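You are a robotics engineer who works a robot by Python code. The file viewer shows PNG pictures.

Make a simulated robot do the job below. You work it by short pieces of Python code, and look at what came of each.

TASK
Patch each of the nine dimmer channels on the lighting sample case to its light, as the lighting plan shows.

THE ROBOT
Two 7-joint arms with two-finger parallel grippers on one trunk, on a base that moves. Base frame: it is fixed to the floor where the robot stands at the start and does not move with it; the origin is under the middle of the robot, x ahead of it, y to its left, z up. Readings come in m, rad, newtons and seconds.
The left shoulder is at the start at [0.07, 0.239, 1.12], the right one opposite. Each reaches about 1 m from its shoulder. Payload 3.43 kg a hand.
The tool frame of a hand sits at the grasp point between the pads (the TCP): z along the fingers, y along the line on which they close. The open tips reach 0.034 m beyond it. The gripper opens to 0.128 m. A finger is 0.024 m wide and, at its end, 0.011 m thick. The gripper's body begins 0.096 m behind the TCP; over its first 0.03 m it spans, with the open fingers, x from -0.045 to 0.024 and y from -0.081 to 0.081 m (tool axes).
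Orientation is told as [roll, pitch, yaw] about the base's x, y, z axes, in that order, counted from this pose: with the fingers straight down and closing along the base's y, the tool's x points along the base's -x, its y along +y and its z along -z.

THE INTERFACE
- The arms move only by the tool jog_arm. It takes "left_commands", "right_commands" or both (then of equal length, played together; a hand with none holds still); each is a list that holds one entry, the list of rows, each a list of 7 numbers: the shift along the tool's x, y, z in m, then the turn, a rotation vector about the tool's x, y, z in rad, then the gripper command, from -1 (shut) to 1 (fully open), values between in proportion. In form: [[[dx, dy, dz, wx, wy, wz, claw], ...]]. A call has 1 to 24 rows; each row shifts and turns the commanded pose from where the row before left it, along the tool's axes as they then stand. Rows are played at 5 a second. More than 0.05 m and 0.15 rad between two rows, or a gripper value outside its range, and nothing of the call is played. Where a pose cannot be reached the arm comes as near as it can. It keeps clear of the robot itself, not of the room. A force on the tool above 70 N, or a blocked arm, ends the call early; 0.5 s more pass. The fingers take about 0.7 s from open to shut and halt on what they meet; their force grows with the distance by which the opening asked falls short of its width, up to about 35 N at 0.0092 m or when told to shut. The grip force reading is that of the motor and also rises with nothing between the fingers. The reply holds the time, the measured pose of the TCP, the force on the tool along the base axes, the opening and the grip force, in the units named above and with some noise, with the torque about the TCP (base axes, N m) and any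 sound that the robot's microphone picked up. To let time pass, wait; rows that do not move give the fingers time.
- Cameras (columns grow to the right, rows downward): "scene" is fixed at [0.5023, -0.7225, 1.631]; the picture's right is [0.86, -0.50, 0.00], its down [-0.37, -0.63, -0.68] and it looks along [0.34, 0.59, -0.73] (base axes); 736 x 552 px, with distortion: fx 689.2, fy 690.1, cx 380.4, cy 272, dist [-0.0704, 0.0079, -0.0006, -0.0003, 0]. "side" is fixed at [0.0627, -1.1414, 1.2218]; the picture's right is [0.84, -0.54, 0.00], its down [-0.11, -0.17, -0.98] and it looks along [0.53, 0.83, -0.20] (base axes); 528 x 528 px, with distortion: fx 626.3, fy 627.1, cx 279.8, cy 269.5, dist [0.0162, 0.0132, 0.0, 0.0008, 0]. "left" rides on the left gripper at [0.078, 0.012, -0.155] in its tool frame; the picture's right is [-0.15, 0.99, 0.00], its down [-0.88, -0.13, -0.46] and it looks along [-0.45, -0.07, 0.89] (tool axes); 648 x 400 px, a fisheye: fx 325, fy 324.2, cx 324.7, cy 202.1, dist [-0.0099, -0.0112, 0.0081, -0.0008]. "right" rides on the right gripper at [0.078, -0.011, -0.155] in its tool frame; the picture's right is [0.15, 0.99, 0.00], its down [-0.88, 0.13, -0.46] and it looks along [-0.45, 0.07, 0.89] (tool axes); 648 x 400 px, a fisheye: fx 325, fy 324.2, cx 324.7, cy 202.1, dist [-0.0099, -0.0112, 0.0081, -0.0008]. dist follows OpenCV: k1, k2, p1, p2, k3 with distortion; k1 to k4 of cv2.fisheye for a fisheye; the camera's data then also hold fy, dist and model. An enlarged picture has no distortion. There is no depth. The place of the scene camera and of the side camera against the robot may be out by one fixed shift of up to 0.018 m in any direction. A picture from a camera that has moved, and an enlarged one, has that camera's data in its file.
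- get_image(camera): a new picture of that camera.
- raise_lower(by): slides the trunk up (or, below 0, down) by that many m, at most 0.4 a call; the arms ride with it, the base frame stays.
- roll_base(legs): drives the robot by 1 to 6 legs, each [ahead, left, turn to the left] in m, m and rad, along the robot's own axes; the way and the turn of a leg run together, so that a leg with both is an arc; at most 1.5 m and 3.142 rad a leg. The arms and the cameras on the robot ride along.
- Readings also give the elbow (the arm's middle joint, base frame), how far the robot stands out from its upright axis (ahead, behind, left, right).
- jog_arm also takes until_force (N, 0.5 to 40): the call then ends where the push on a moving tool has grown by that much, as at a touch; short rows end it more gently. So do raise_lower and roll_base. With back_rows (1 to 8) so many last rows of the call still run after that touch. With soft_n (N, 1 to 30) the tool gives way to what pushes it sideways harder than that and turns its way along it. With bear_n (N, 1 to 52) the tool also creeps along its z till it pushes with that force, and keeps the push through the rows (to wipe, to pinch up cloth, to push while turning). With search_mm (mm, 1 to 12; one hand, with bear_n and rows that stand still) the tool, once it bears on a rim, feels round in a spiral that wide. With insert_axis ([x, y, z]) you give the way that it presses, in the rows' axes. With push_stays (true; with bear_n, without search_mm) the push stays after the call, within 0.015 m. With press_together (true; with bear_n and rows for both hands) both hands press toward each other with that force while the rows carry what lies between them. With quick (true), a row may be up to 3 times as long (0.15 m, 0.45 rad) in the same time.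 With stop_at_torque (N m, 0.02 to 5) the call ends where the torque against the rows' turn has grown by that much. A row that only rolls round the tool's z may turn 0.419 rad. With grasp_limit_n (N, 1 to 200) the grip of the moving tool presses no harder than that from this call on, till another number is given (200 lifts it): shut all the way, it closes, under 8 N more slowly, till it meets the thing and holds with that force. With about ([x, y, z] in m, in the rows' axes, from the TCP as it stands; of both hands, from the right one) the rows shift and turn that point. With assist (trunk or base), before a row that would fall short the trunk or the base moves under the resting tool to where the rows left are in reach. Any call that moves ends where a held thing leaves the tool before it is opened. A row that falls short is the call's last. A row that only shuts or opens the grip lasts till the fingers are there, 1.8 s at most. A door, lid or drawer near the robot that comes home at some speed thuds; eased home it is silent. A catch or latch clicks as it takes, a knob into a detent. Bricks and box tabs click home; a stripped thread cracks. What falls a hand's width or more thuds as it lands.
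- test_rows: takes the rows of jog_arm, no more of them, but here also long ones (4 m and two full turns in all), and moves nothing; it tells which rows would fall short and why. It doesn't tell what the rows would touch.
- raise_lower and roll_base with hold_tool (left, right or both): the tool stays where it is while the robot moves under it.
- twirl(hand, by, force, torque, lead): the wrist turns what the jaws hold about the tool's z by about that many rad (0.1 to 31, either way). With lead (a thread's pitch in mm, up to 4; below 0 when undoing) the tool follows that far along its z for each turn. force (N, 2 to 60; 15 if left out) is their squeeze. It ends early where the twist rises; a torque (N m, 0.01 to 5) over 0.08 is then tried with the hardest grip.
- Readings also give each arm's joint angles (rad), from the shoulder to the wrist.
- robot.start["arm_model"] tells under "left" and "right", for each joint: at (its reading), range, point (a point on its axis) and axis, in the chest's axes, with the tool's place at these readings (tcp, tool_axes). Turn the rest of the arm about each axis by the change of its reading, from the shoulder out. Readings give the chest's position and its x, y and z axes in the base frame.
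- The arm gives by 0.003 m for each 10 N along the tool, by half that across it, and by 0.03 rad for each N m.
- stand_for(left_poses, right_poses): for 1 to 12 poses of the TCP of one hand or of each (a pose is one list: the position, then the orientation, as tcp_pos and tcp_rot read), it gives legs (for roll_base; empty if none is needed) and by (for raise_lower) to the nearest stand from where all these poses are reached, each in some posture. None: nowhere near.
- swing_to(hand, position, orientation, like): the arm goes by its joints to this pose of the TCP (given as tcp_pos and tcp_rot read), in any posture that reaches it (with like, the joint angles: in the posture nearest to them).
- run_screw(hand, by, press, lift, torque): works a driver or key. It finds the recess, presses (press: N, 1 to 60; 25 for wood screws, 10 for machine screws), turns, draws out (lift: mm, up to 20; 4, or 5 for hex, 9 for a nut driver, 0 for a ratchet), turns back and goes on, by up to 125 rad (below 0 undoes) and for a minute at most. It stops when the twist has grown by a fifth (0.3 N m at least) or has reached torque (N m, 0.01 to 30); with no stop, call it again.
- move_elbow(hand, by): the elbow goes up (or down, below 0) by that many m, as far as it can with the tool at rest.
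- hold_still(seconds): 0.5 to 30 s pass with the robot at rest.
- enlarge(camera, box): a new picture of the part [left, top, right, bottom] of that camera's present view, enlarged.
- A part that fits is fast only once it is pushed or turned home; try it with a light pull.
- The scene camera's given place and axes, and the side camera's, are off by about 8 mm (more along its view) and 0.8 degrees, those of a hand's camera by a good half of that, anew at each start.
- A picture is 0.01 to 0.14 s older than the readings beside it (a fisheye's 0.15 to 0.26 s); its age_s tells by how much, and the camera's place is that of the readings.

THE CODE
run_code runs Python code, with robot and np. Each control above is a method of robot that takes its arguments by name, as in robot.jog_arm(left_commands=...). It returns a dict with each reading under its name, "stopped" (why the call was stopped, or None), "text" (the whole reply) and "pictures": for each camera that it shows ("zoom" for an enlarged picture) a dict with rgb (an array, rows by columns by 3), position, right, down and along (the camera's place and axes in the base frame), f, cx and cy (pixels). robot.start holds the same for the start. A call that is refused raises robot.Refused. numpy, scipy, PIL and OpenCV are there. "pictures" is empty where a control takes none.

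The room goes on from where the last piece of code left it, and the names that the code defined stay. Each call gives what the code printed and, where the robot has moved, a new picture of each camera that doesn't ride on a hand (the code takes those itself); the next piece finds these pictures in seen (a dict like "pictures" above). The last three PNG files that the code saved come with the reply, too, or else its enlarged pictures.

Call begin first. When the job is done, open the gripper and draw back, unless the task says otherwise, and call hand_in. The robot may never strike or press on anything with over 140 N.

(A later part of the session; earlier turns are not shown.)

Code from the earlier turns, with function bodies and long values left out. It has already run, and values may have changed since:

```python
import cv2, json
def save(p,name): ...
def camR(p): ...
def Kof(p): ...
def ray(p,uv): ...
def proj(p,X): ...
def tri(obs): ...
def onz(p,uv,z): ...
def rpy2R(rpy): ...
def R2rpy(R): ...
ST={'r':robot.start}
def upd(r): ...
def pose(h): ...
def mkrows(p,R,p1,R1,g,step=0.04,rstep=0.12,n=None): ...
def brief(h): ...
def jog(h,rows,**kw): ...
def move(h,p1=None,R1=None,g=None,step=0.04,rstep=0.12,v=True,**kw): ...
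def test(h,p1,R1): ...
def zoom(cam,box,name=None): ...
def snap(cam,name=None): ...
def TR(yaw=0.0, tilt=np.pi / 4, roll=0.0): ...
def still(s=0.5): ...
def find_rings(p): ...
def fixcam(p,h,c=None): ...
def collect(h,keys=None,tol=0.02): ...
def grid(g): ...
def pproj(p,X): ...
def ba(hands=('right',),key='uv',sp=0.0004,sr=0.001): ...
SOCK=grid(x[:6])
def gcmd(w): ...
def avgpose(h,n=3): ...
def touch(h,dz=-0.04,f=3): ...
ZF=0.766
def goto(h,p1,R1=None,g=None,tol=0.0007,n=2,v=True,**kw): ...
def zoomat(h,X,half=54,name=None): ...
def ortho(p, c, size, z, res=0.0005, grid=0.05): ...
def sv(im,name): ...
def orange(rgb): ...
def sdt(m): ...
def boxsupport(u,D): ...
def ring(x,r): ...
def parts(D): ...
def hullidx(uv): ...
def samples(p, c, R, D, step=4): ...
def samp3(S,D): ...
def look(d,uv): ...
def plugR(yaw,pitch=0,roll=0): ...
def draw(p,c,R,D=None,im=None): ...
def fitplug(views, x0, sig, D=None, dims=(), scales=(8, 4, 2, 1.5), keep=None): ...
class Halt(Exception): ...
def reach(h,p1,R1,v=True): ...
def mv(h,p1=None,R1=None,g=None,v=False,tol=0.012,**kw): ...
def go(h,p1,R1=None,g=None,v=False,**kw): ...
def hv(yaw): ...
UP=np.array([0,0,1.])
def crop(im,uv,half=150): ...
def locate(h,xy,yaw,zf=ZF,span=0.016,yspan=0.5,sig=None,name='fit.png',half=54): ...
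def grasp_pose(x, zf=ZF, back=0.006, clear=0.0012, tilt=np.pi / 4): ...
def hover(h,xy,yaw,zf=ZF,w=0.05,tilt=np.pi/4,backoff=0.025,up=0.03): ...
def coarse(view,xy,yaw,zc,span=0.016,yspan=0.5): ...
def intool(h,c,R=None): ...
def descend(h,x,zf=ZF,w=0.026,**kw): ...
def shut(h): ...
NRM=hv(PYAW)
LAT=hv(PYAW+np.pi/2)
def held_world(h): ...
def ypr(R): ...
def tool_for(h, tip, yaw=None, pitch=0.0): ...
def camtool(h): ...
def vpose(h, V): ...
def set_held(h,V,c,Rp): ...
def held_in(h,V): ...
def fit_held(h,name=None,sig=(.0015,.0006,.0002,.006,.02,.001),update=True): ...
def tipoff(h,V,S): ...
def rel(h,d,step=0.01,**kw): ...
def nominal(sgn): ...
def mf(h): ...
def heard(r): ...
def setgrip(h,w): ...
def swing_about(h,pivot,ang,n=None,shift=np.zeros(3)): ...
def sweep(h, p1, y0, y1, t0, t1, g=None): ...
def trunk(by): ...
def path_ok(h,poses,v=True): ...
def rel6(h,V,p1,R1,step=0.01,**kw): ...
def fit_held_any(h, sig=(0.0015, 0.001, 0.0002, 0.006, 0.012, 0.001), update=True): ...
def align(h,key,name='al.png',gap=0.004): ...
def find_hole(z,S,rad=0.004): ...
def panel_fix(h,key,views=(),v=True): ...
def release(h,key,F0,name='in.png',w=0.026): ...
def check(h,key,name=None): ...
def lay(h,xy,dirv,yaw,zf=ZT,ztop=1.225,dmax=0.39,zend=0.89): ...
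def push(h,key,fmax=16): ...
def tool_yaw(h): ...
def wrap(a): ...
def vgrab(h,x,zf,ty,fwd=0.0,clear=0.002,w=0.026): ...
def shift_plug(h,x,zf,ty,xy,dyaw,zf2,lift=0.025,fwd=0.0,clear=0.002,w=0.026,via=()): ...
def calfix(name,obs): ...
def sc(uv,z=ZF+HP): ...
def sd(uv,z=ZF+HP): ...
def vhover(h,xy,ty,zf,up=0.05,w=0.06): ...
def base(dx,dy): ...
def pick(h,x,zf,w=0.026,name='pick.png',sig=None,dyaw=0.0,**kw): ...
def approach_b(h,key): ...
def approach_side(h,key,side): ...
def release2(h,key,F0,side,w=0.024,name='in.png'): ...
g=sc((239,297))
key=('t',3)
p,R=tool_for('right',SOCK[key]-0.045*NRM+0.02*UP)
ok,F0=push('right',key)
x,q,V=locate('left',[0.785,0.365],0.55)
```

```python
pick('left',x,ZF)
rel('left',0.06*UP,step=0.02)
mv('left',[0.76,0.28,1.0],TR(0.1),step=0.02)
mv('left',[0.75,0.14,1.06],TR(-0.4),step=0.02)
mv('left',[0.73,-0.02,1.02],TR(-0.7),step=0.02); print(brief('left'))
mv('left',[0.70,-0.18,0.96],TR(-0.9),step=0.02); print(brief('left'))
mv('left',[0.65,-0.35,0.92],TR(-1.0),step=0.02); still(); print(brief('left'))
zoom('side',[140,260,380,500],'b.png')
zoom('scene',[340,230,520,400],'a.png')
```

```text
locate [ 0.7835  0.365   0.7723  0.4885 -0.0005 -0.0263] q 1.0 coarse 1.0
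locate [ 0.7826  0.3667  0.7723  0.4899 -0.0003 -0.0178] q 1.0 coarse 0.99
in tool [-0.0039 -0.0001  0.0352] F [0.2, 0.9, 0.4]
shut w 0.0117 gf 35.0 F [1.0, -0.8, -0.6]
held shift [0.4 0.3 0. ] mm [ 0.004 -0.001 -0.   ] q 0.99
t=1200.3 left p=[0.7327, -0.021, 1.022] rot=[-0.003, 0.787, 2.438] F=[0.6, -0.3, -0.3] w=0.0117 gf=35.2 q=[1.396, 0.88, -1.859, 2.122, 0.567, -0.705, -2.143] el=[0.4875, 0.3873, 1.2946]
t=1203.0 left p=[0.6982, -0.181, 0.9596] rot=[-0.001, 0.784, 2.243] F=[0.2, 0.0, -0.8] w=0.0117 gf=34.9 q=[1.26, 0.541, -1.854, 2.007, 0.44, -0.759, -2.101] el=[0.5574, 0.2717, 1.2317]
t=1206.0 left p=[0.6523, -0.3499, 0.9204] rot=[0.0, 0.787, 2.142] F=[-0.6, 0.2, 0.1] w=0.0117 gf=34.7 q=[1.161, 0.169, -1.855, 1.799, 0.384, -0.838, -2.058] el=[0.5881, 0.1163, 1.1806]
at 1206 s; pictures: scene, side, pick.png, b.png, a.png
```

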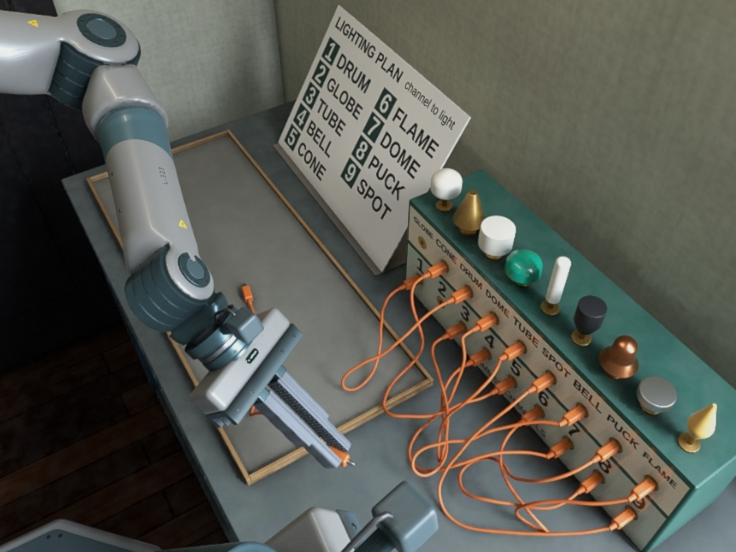

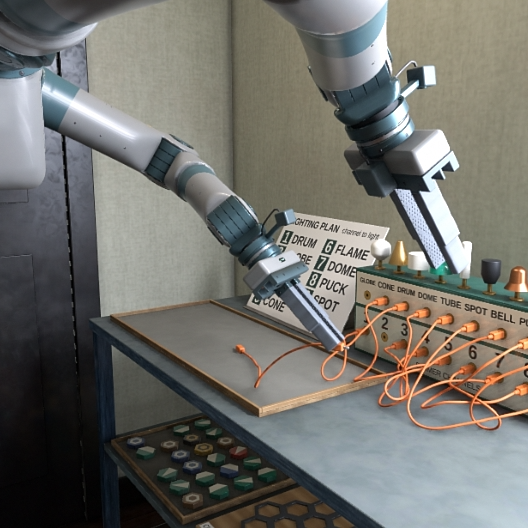

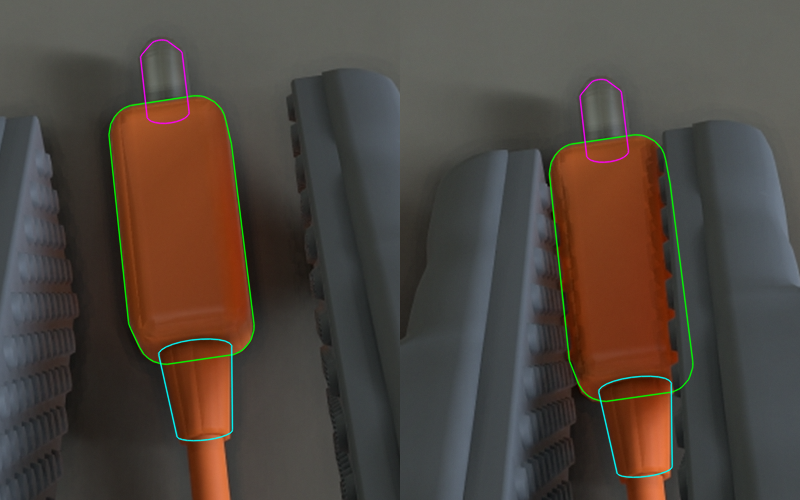

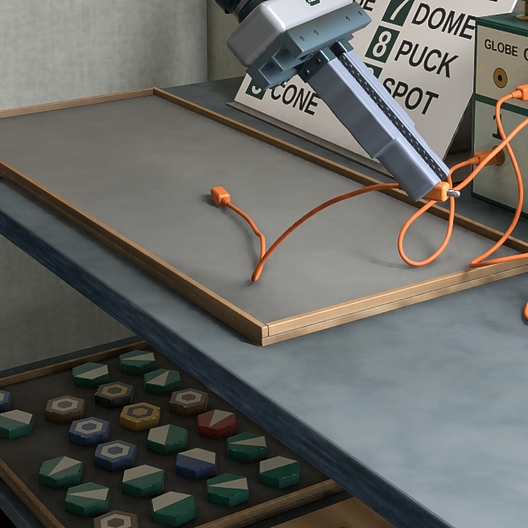

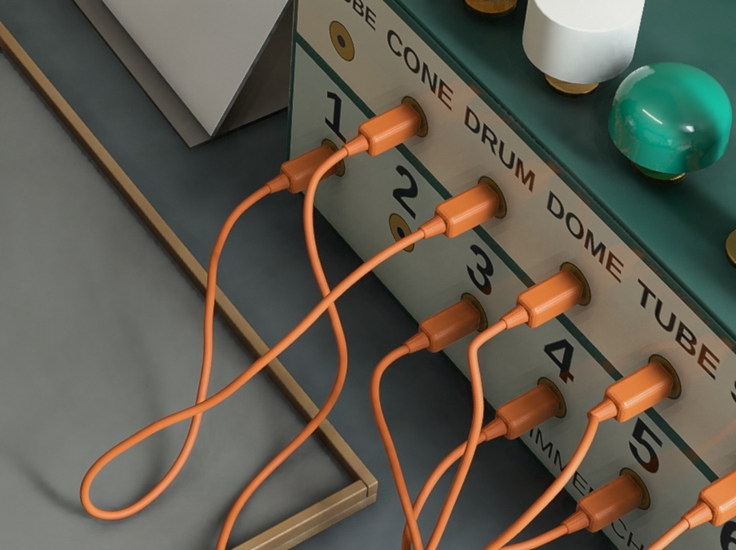

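```python
key=('b',2)
mv('left',[0.70,-0.22,0.96],TR(-0.5),step=0.025)
mv('left',[0.80,-0.15,0.96],TR(0.0),step=0.025)
approach_side('left',key,0.028)
o=align('left',key); print(brief('left'))
snap('left','l.png')
```

```text
F [ 0.17 -0.34 -0.08]
held shift [ 0.2  0.  -0.1] mm [-0.002  0.001  0.   ] q 0.79
panel b2 t1 shift mm [ 1.1 -0.9 -0.2] rms 0.49
tip [-13.4  -1.   -0.5]
held shift [-0. -0. -0.] mm [-0.     0.001 -0.   ] q 0.78
panel t1 shift mm [-0.3  0.2 -0.1] rms 0.12
tip [-5.1  0.6  0.1]
t=1219.3 left p=[0.8923, -0.1815, 0.8445] rot=[0.001, 0.777, -3.106] F=[0.5, -0.1, 0.0] w=0.0117 gf=35.2 q=[1.009, 0.105, -1.606, 1.152, 0.258, -1.073, -1.641] el=[0.558, 0.0894, 1.1258]
at 1219 s; pictures: scene, side, al.png, l.png
```

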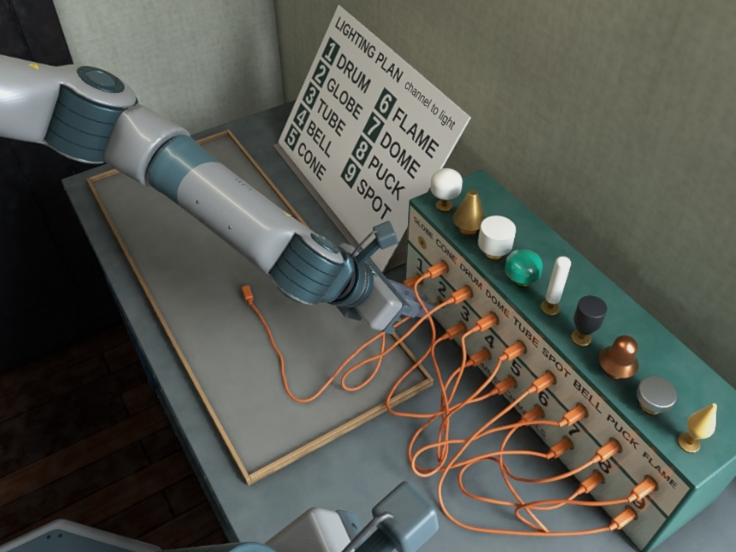

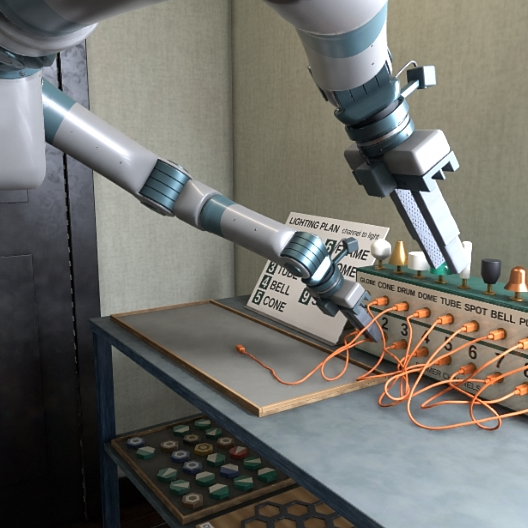

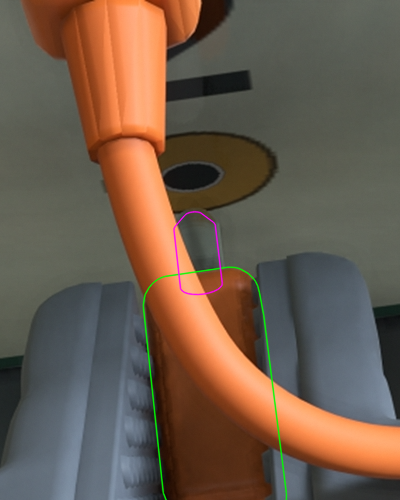

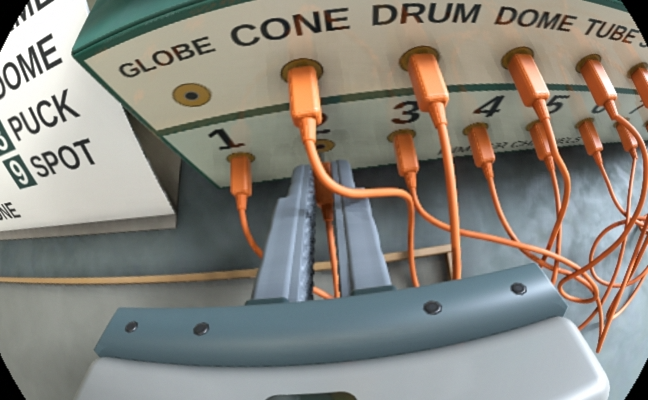

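```python
ok,F0=push('left',key)
if not ok: raise Halt('no snap')
release2('left',key,F0,0.028)
snap('left','l.png')
rel('left',-0.04*NRM+0.04*UP,step=0.01); rel('left',-0.01*NRM+0.06*UP,step=0.015); print(ST['r']['left_contact_force'])
mv('left',[0.68,0.28,1.02],TR(0.0,0.7))
g=sc((247,293))
mv('right',[0.66,-0.38,0.98],TR(0.4))
mv('right',[0.67,-0.12,0.92],TR(1.1))
hover('right',g[:2],1.35)
x,q,V=locate('right',g[:2],1.35); print(brief('right'))
```

```text
2:(0,0,-0) 4:(1,0,-0) 6:(0,0,-0) 8:(2,0,-3) 10:(4,0,-2) 12:(5,2,-2) 14:(8,2,0) 16:(10,3,1) 17:(7,2,0) 19:(9,2,0)['heard: snap'] 20:(13,3,1) 22:(13,3,2) 23:(14,2,-0)
eased [ 2.2 -2.8 -1.2]
released [] [0.2, 0.5, -0.5]
('b', 2) gap mm -0.8 lat 0.1 [ 0.03  0.   -0.04] q 0.65
[-0.1, -0.7, 0.6]
locate [ 0.7033  0.0214  0.7723  1.3955 -0.0004 -0.002 ] q 1.0 coarse 0.99
t=1255.8 right p=[0.6914, -0.0257, 0.8293] rot=[0.005, 0.783, -1.791] F=[0.6, -0.7, 0.2] w=0.0496 gf=0.1 q=[1.225, 0.201, -2.091, 1.475, 0.787, -0.222, -2.625] el=[0.5957, -0.4591, 1.1944]
at 1256 s; pictures: scene, side, in.png, l.png, fit.png
```

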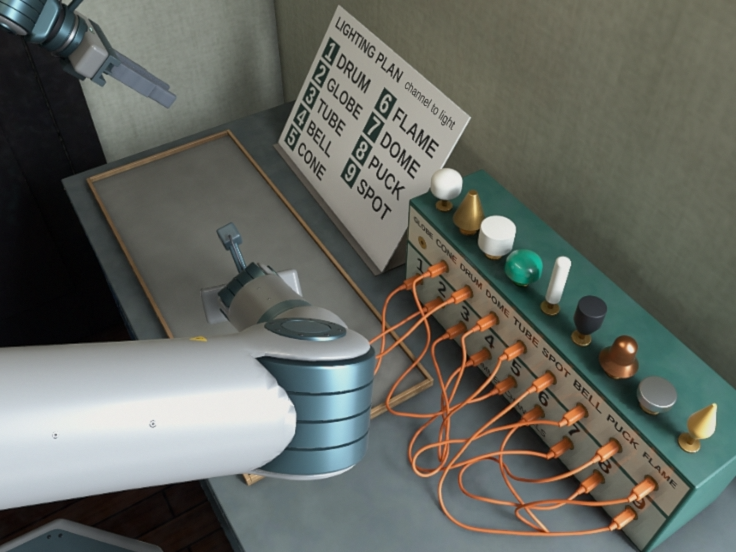

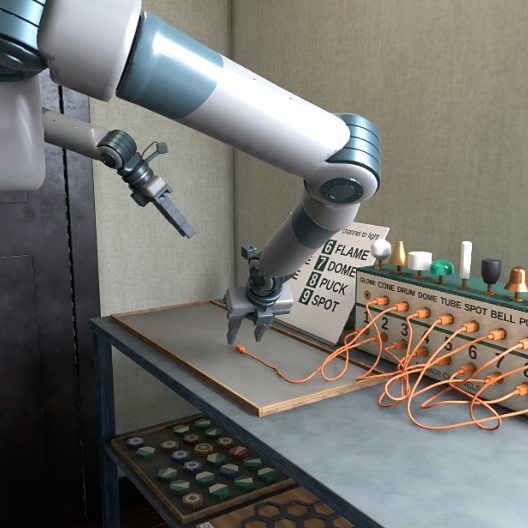

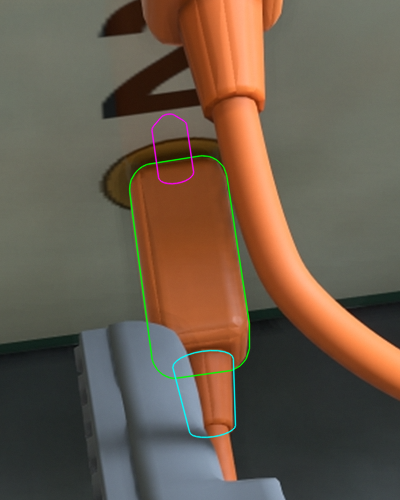

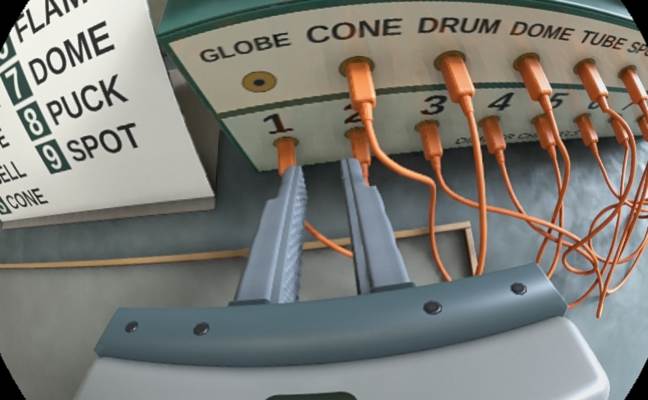

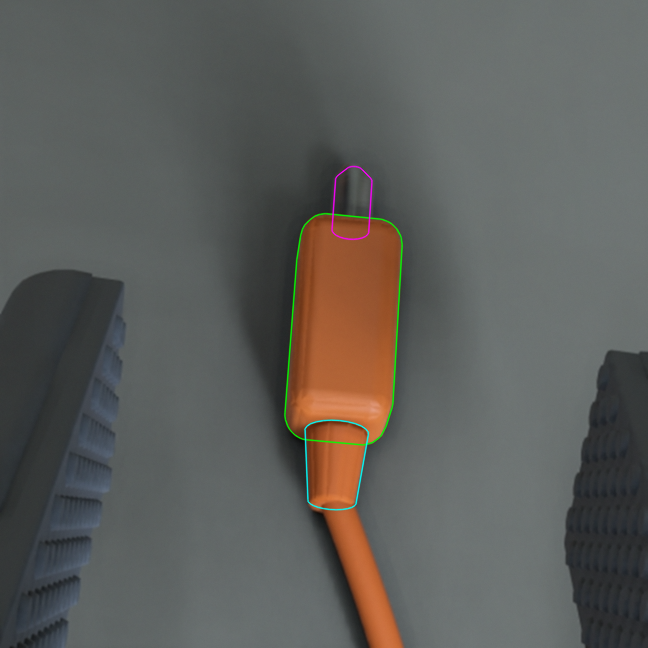

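```python
pick('right',x,ZF)
rel('right',0.06*UP,step=0.02)
mv('right',[0.72,-0.09,0.94],TR(0.6),rstep=0.1,step=0.025)
key=('t',1)
mv('right',[0.80,-0.125,0.95],TR(0.05),rstep=0.1,step=0.025)
p,R=tool_for('right',SOCK[key]-0.045*NRM+0.015*UP); mv('right',p,R,step=0.015,until_force=5)
o=align('right',key); print(brief('right'))
snap('right','r.png')
```

```text
locate [ 0.7027  0.0222  0.7723  1.3984 -0.0004  0.0122] q 0.99 coarse 1.0
locate [ 0.702   0.0214  0.7723  1.3969 -0.0007  0.0155] q 0.97 coarse 1.0
in tool [-0.0041 -0.0009  0.0345] F [0.9, 0.1, 0.2]
shut w 0.0114 gf 35.1 F [0.2, 0.1, 0.4]
held shift [ 0.3 -0.3  0.1] mm [-0.004 -0.005  0.   ] q 0.99
held shift [-0.  -0.1  0. ] mm [0.003 0.    0.   ] q 0.73
panel t1 shift mm [0.7 0.5 0.3] rms 0.25
tip [-16.8  -2.3  -2.6]
held shift [-0.  -0.1  0. ] mm [ 0.003 -0.     0.   ] q 0.68
panel t1 shift mm [0.1 0.9 0. ] rms 0.29
tip [-3.2 -0.2  1.1]
held shift [-0.  -0.1  0. ] mm [ 0.004  0.    -0.   ] q 0.72
panel t1 shift mm [1.4 0.3 0.5] rms 0.46
tip [-4.6  0.9 -0.2]
t=1274.3 right p=[0.8912, -0.1223, 0.9231] rot=[0.0, 0.788, -3.106] F=[-0.6, -0.2, 0.9] w=0.0114 gf=35.1 q=[1.042, 0.143, -1.466, 1.337, 0.286, -1.215, -1.794] el=[0.5726, -0.431, 1.1441]
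at 1274 s; pictures: scene, side, pick.png, al.png, r.png
```

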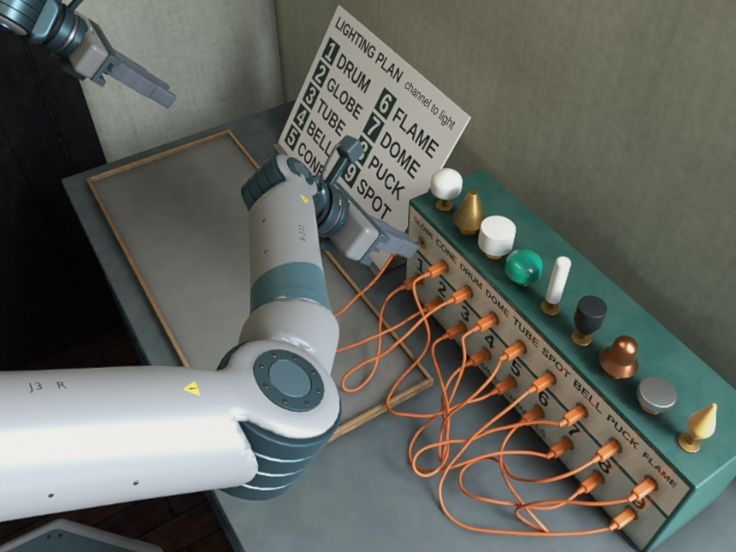

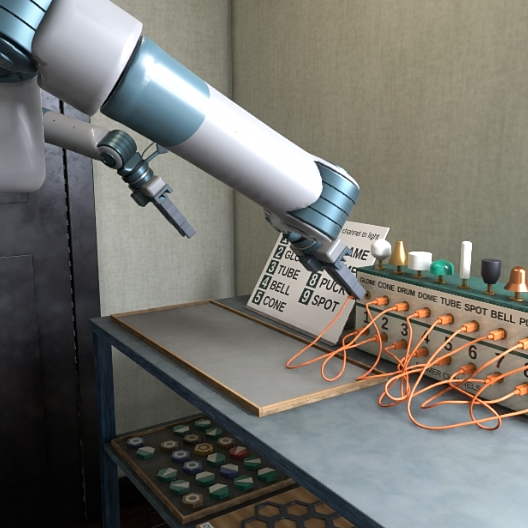

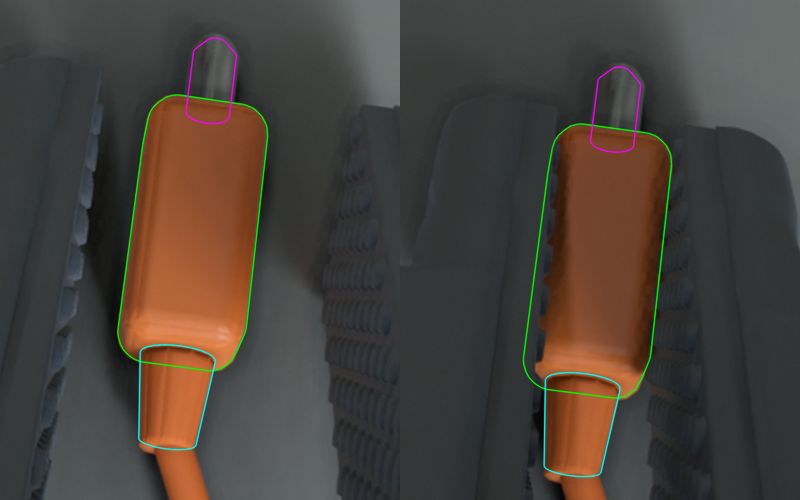

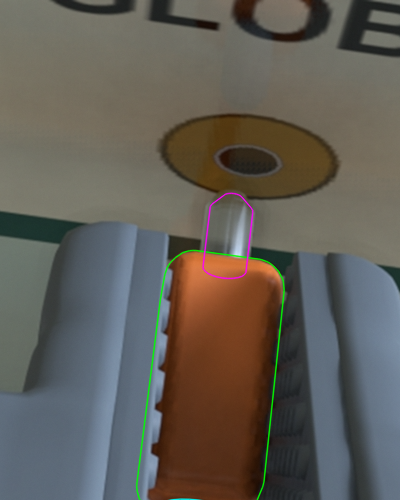

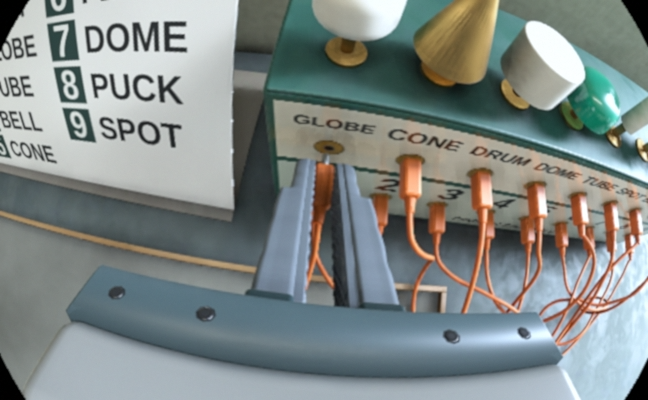

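```python
rel('right',-0.0009*LAT)
ok,F0=push('right',key)
if not ok: raise Halt('no snap')
release('right',key,F0)
rel('right',-0.05*NRM+0.06*UP,step=0.015); print(ST['r']['right_contact_force'])
mv('right',[0.80,-0.35,0.98],TR(0.03,0.85),g=1.0); still()
snap('right','r.png')
zoom('side',[345,270,528,453],'b.png')
```

```text
2:(0,-0,-0) 4:(-0,0,-1) 6:(1,0,-3) 8:(3,2,-3) 10:(5,1,-3) 12:(7,1,-2) 14:(10,-0,-0) 15:(8,0,-0)['heard: snap'] 17:(8,-0,-0) 18:(10,1,-2) 20:(13,-0,0) 21:(17,-1,1)
eased [ 2.5  2.9 -1.2]
released [] [0.1, -0.1, -0.4]
('t', 1) gap mm -1.1 lat 0.4 [0.04 0.   0.  ] q 0.79
[-0.8, -0.3, -0.6]
at 1299 s; pictures: scene, side, in.png, r.png, b.png
```

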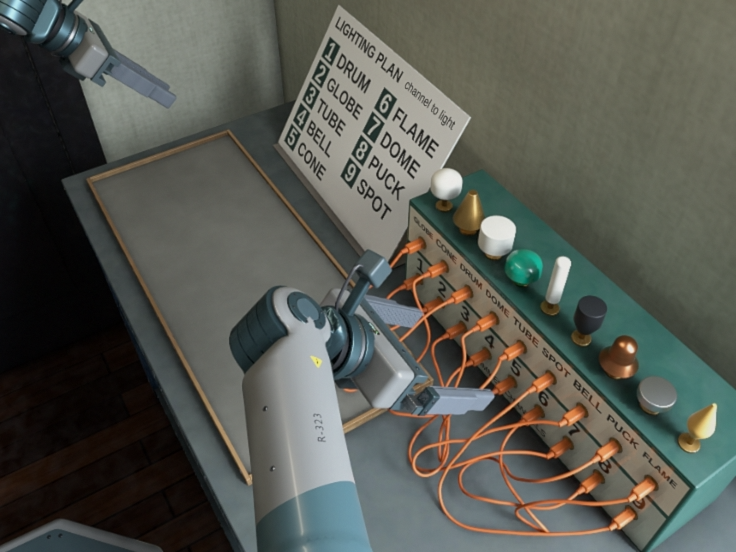

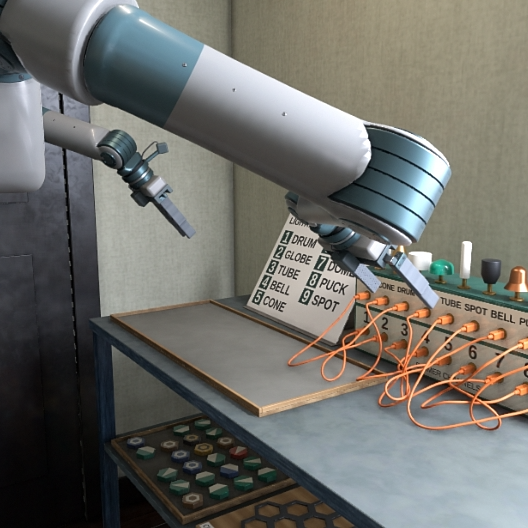

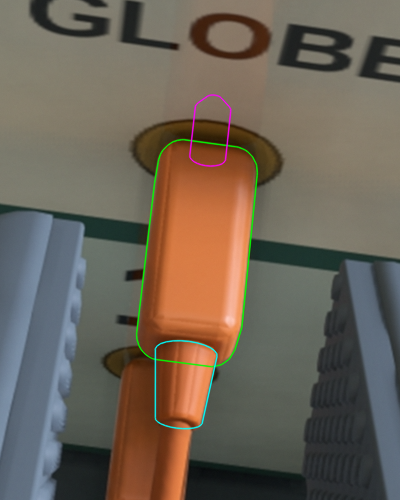

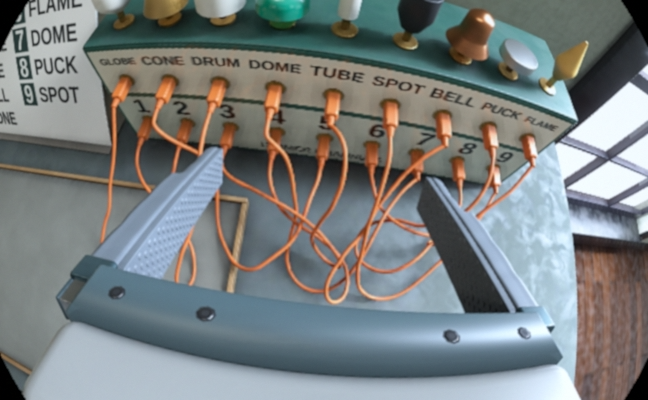

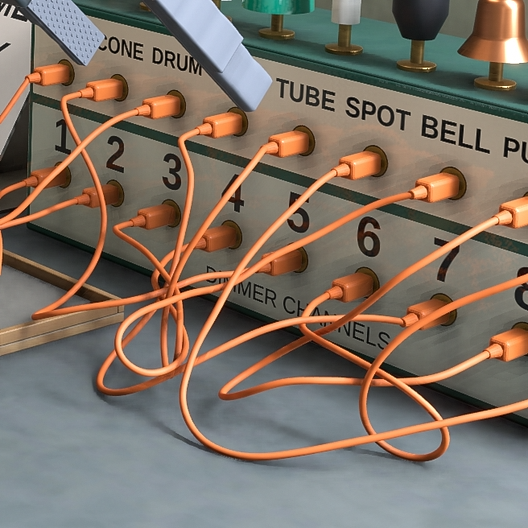

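```python
tiles={}
for y,cols in((-0.15,(3,4,5)),(-0.30,(1,2,6)),(-0.41,(7,8,9))):
    px=0.9458-0.0338*(y+0.3515)
    mv('right',[0.82,y,1.06],TR(0.03,0.0),g=gcmd(0.1)); mv('right',[px-0.088,y,1.05],TR(0.03,0.0),step=0.02); still(0.8)
    for c in cols:
        for row in 'tb':
            Pc=SOCK[(row,c)]-0.01*NRM; V=zoomat('right',Pc); uv=pproj(V,Pc)[0]; hf=110 if row=='t' else 90
            im=crop(V['rgb'],uv,hf); im=cv2.resize(im,(200,200),interpolation=cv2.INTER_CUBIC); im=np.clip(im*(1.0 if row=='t' else 1.35),0,255).astype(np.uint8)
            cv2.putText(im,row+str(c),(4,192),0,0.6,(255,255,0),2); tiles[(row,c)]=im
for nm,cs in(('a.png',(1,2,3,4,5)),('b.png',(6,7,8,9))):
    sv(np.vstack([np.hstack([tiles[(r_,c)] for c in cs]) for r_ in 'tb']),nm)
mv('right',[0.76,-0.45,1.06],TR(0.03,0.3))
```

```text
at 1311 s; pictures: scene, side, a.png, b.png
```

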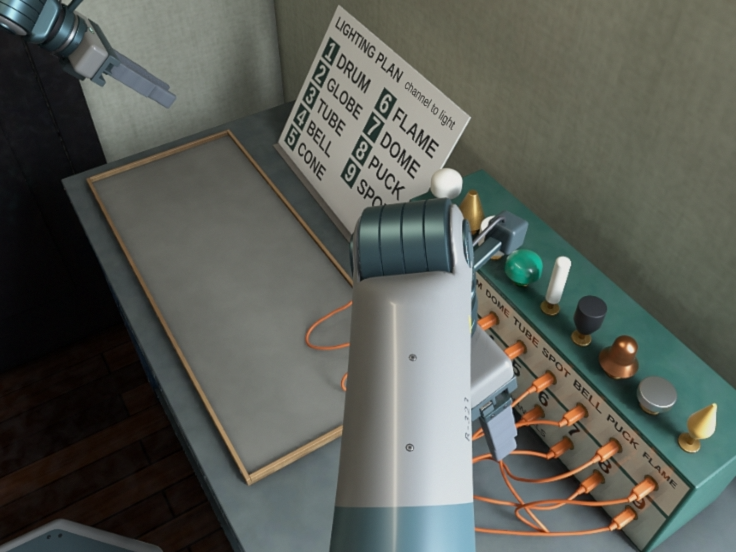

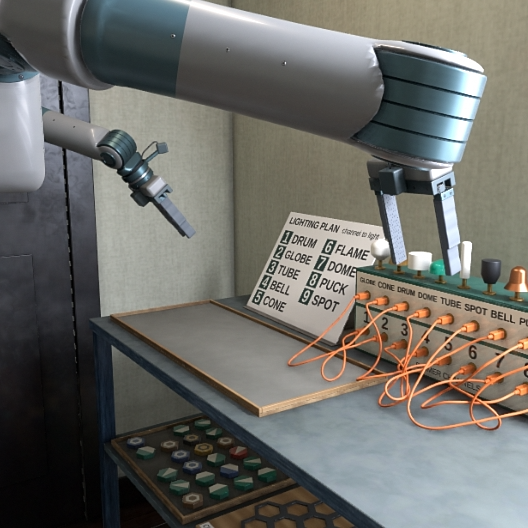

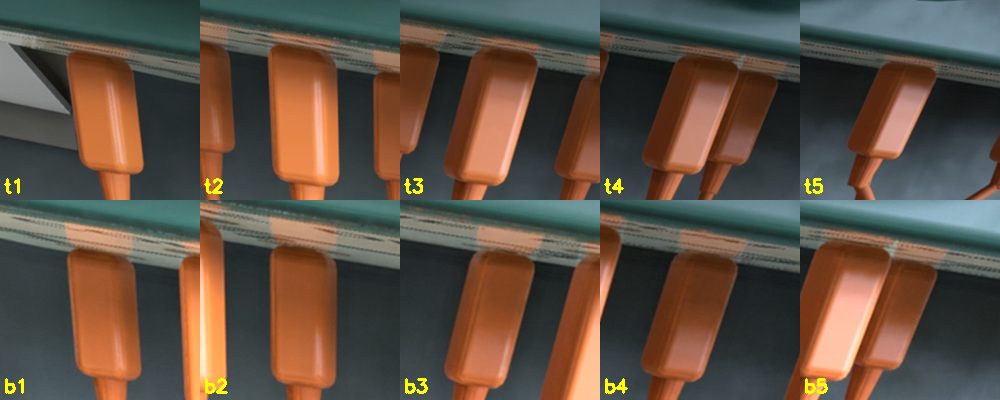

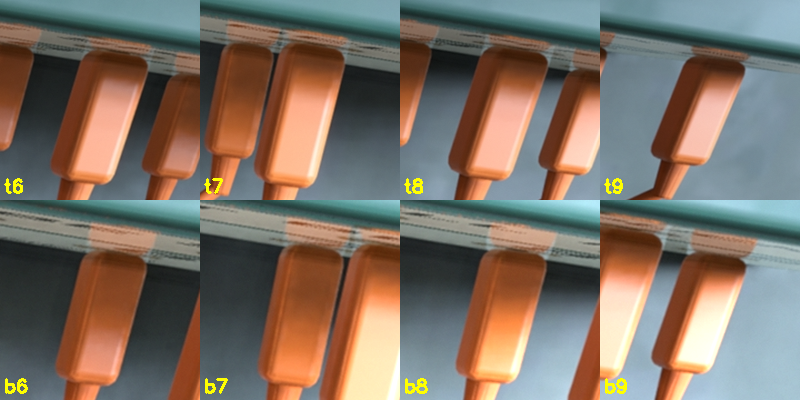

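```python
mv('right',[0.64,-0.60,1.10],TR(-0.1,0.5),g=1.0)
mv('left',[0.64,0.26,1.10],TR(0.0,0.5),g=1.0)
base(-0.12,0.0); still(2.0)
print(brief('right'));print(brief('left'))
zoom('scene',[280,200,736,552],'a.png')
```

```text
base None [0.0063, -0.1628, 0.003]
t=1317.8 right p=[0.5177, -0.6014, 1.0981] rot=[0.0, 0.496, 3.045] F=[-0.2, -0.2, 0.3] w=0.1283 gf=0.1 q=[1.012, 1.442, -1.117, 2.313, 1.028, -1.265, -2.112] el=[0.1596, -0.8252, 1.3192]
t=1317.8 left p=[0.5189, 0.2556, 1.1012] rot=[-0.001, 0.501, 3.138] F=[0.4, -0.4, 0.2] w=0.128 gf=0.2 q=[1.302, 1.426, -1.424, 2.314, 1.049, -1.204, -2.168] el=[0.1637, 0.493, 1.3357]
at 1318 s; pictures: scene, side, a.png
```

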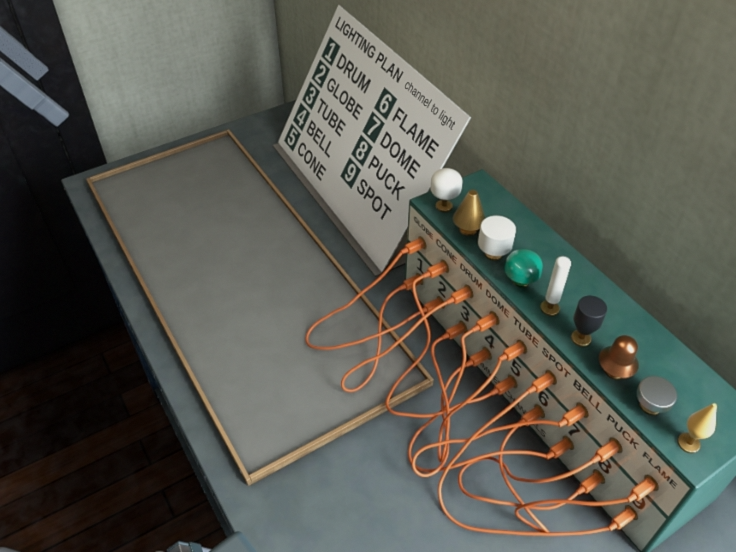

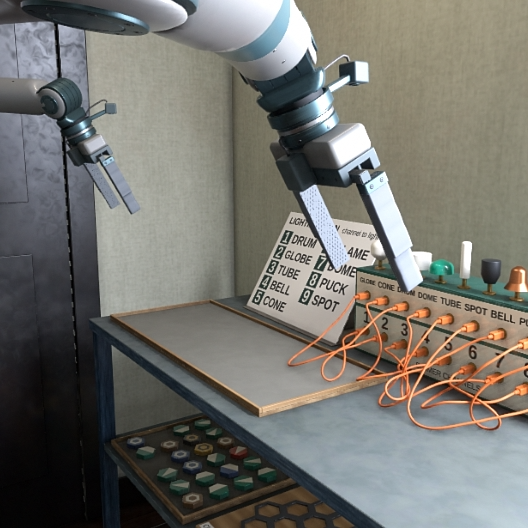

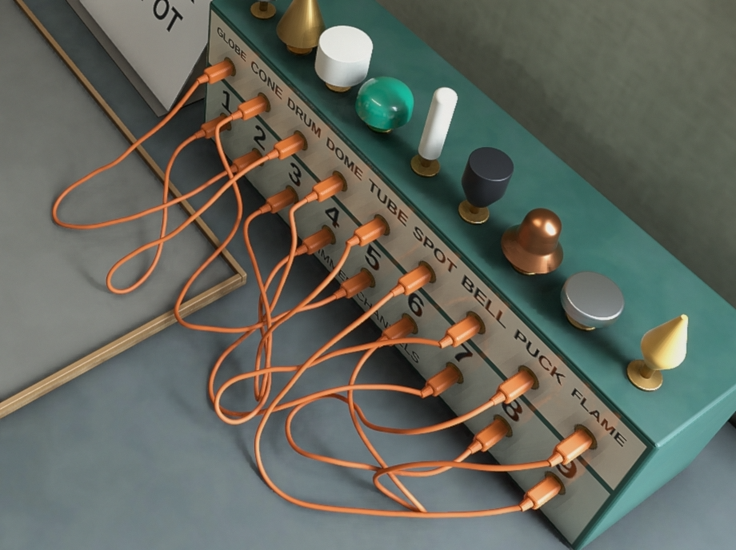

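Request:
hand_in()

```text
Handed in.
```

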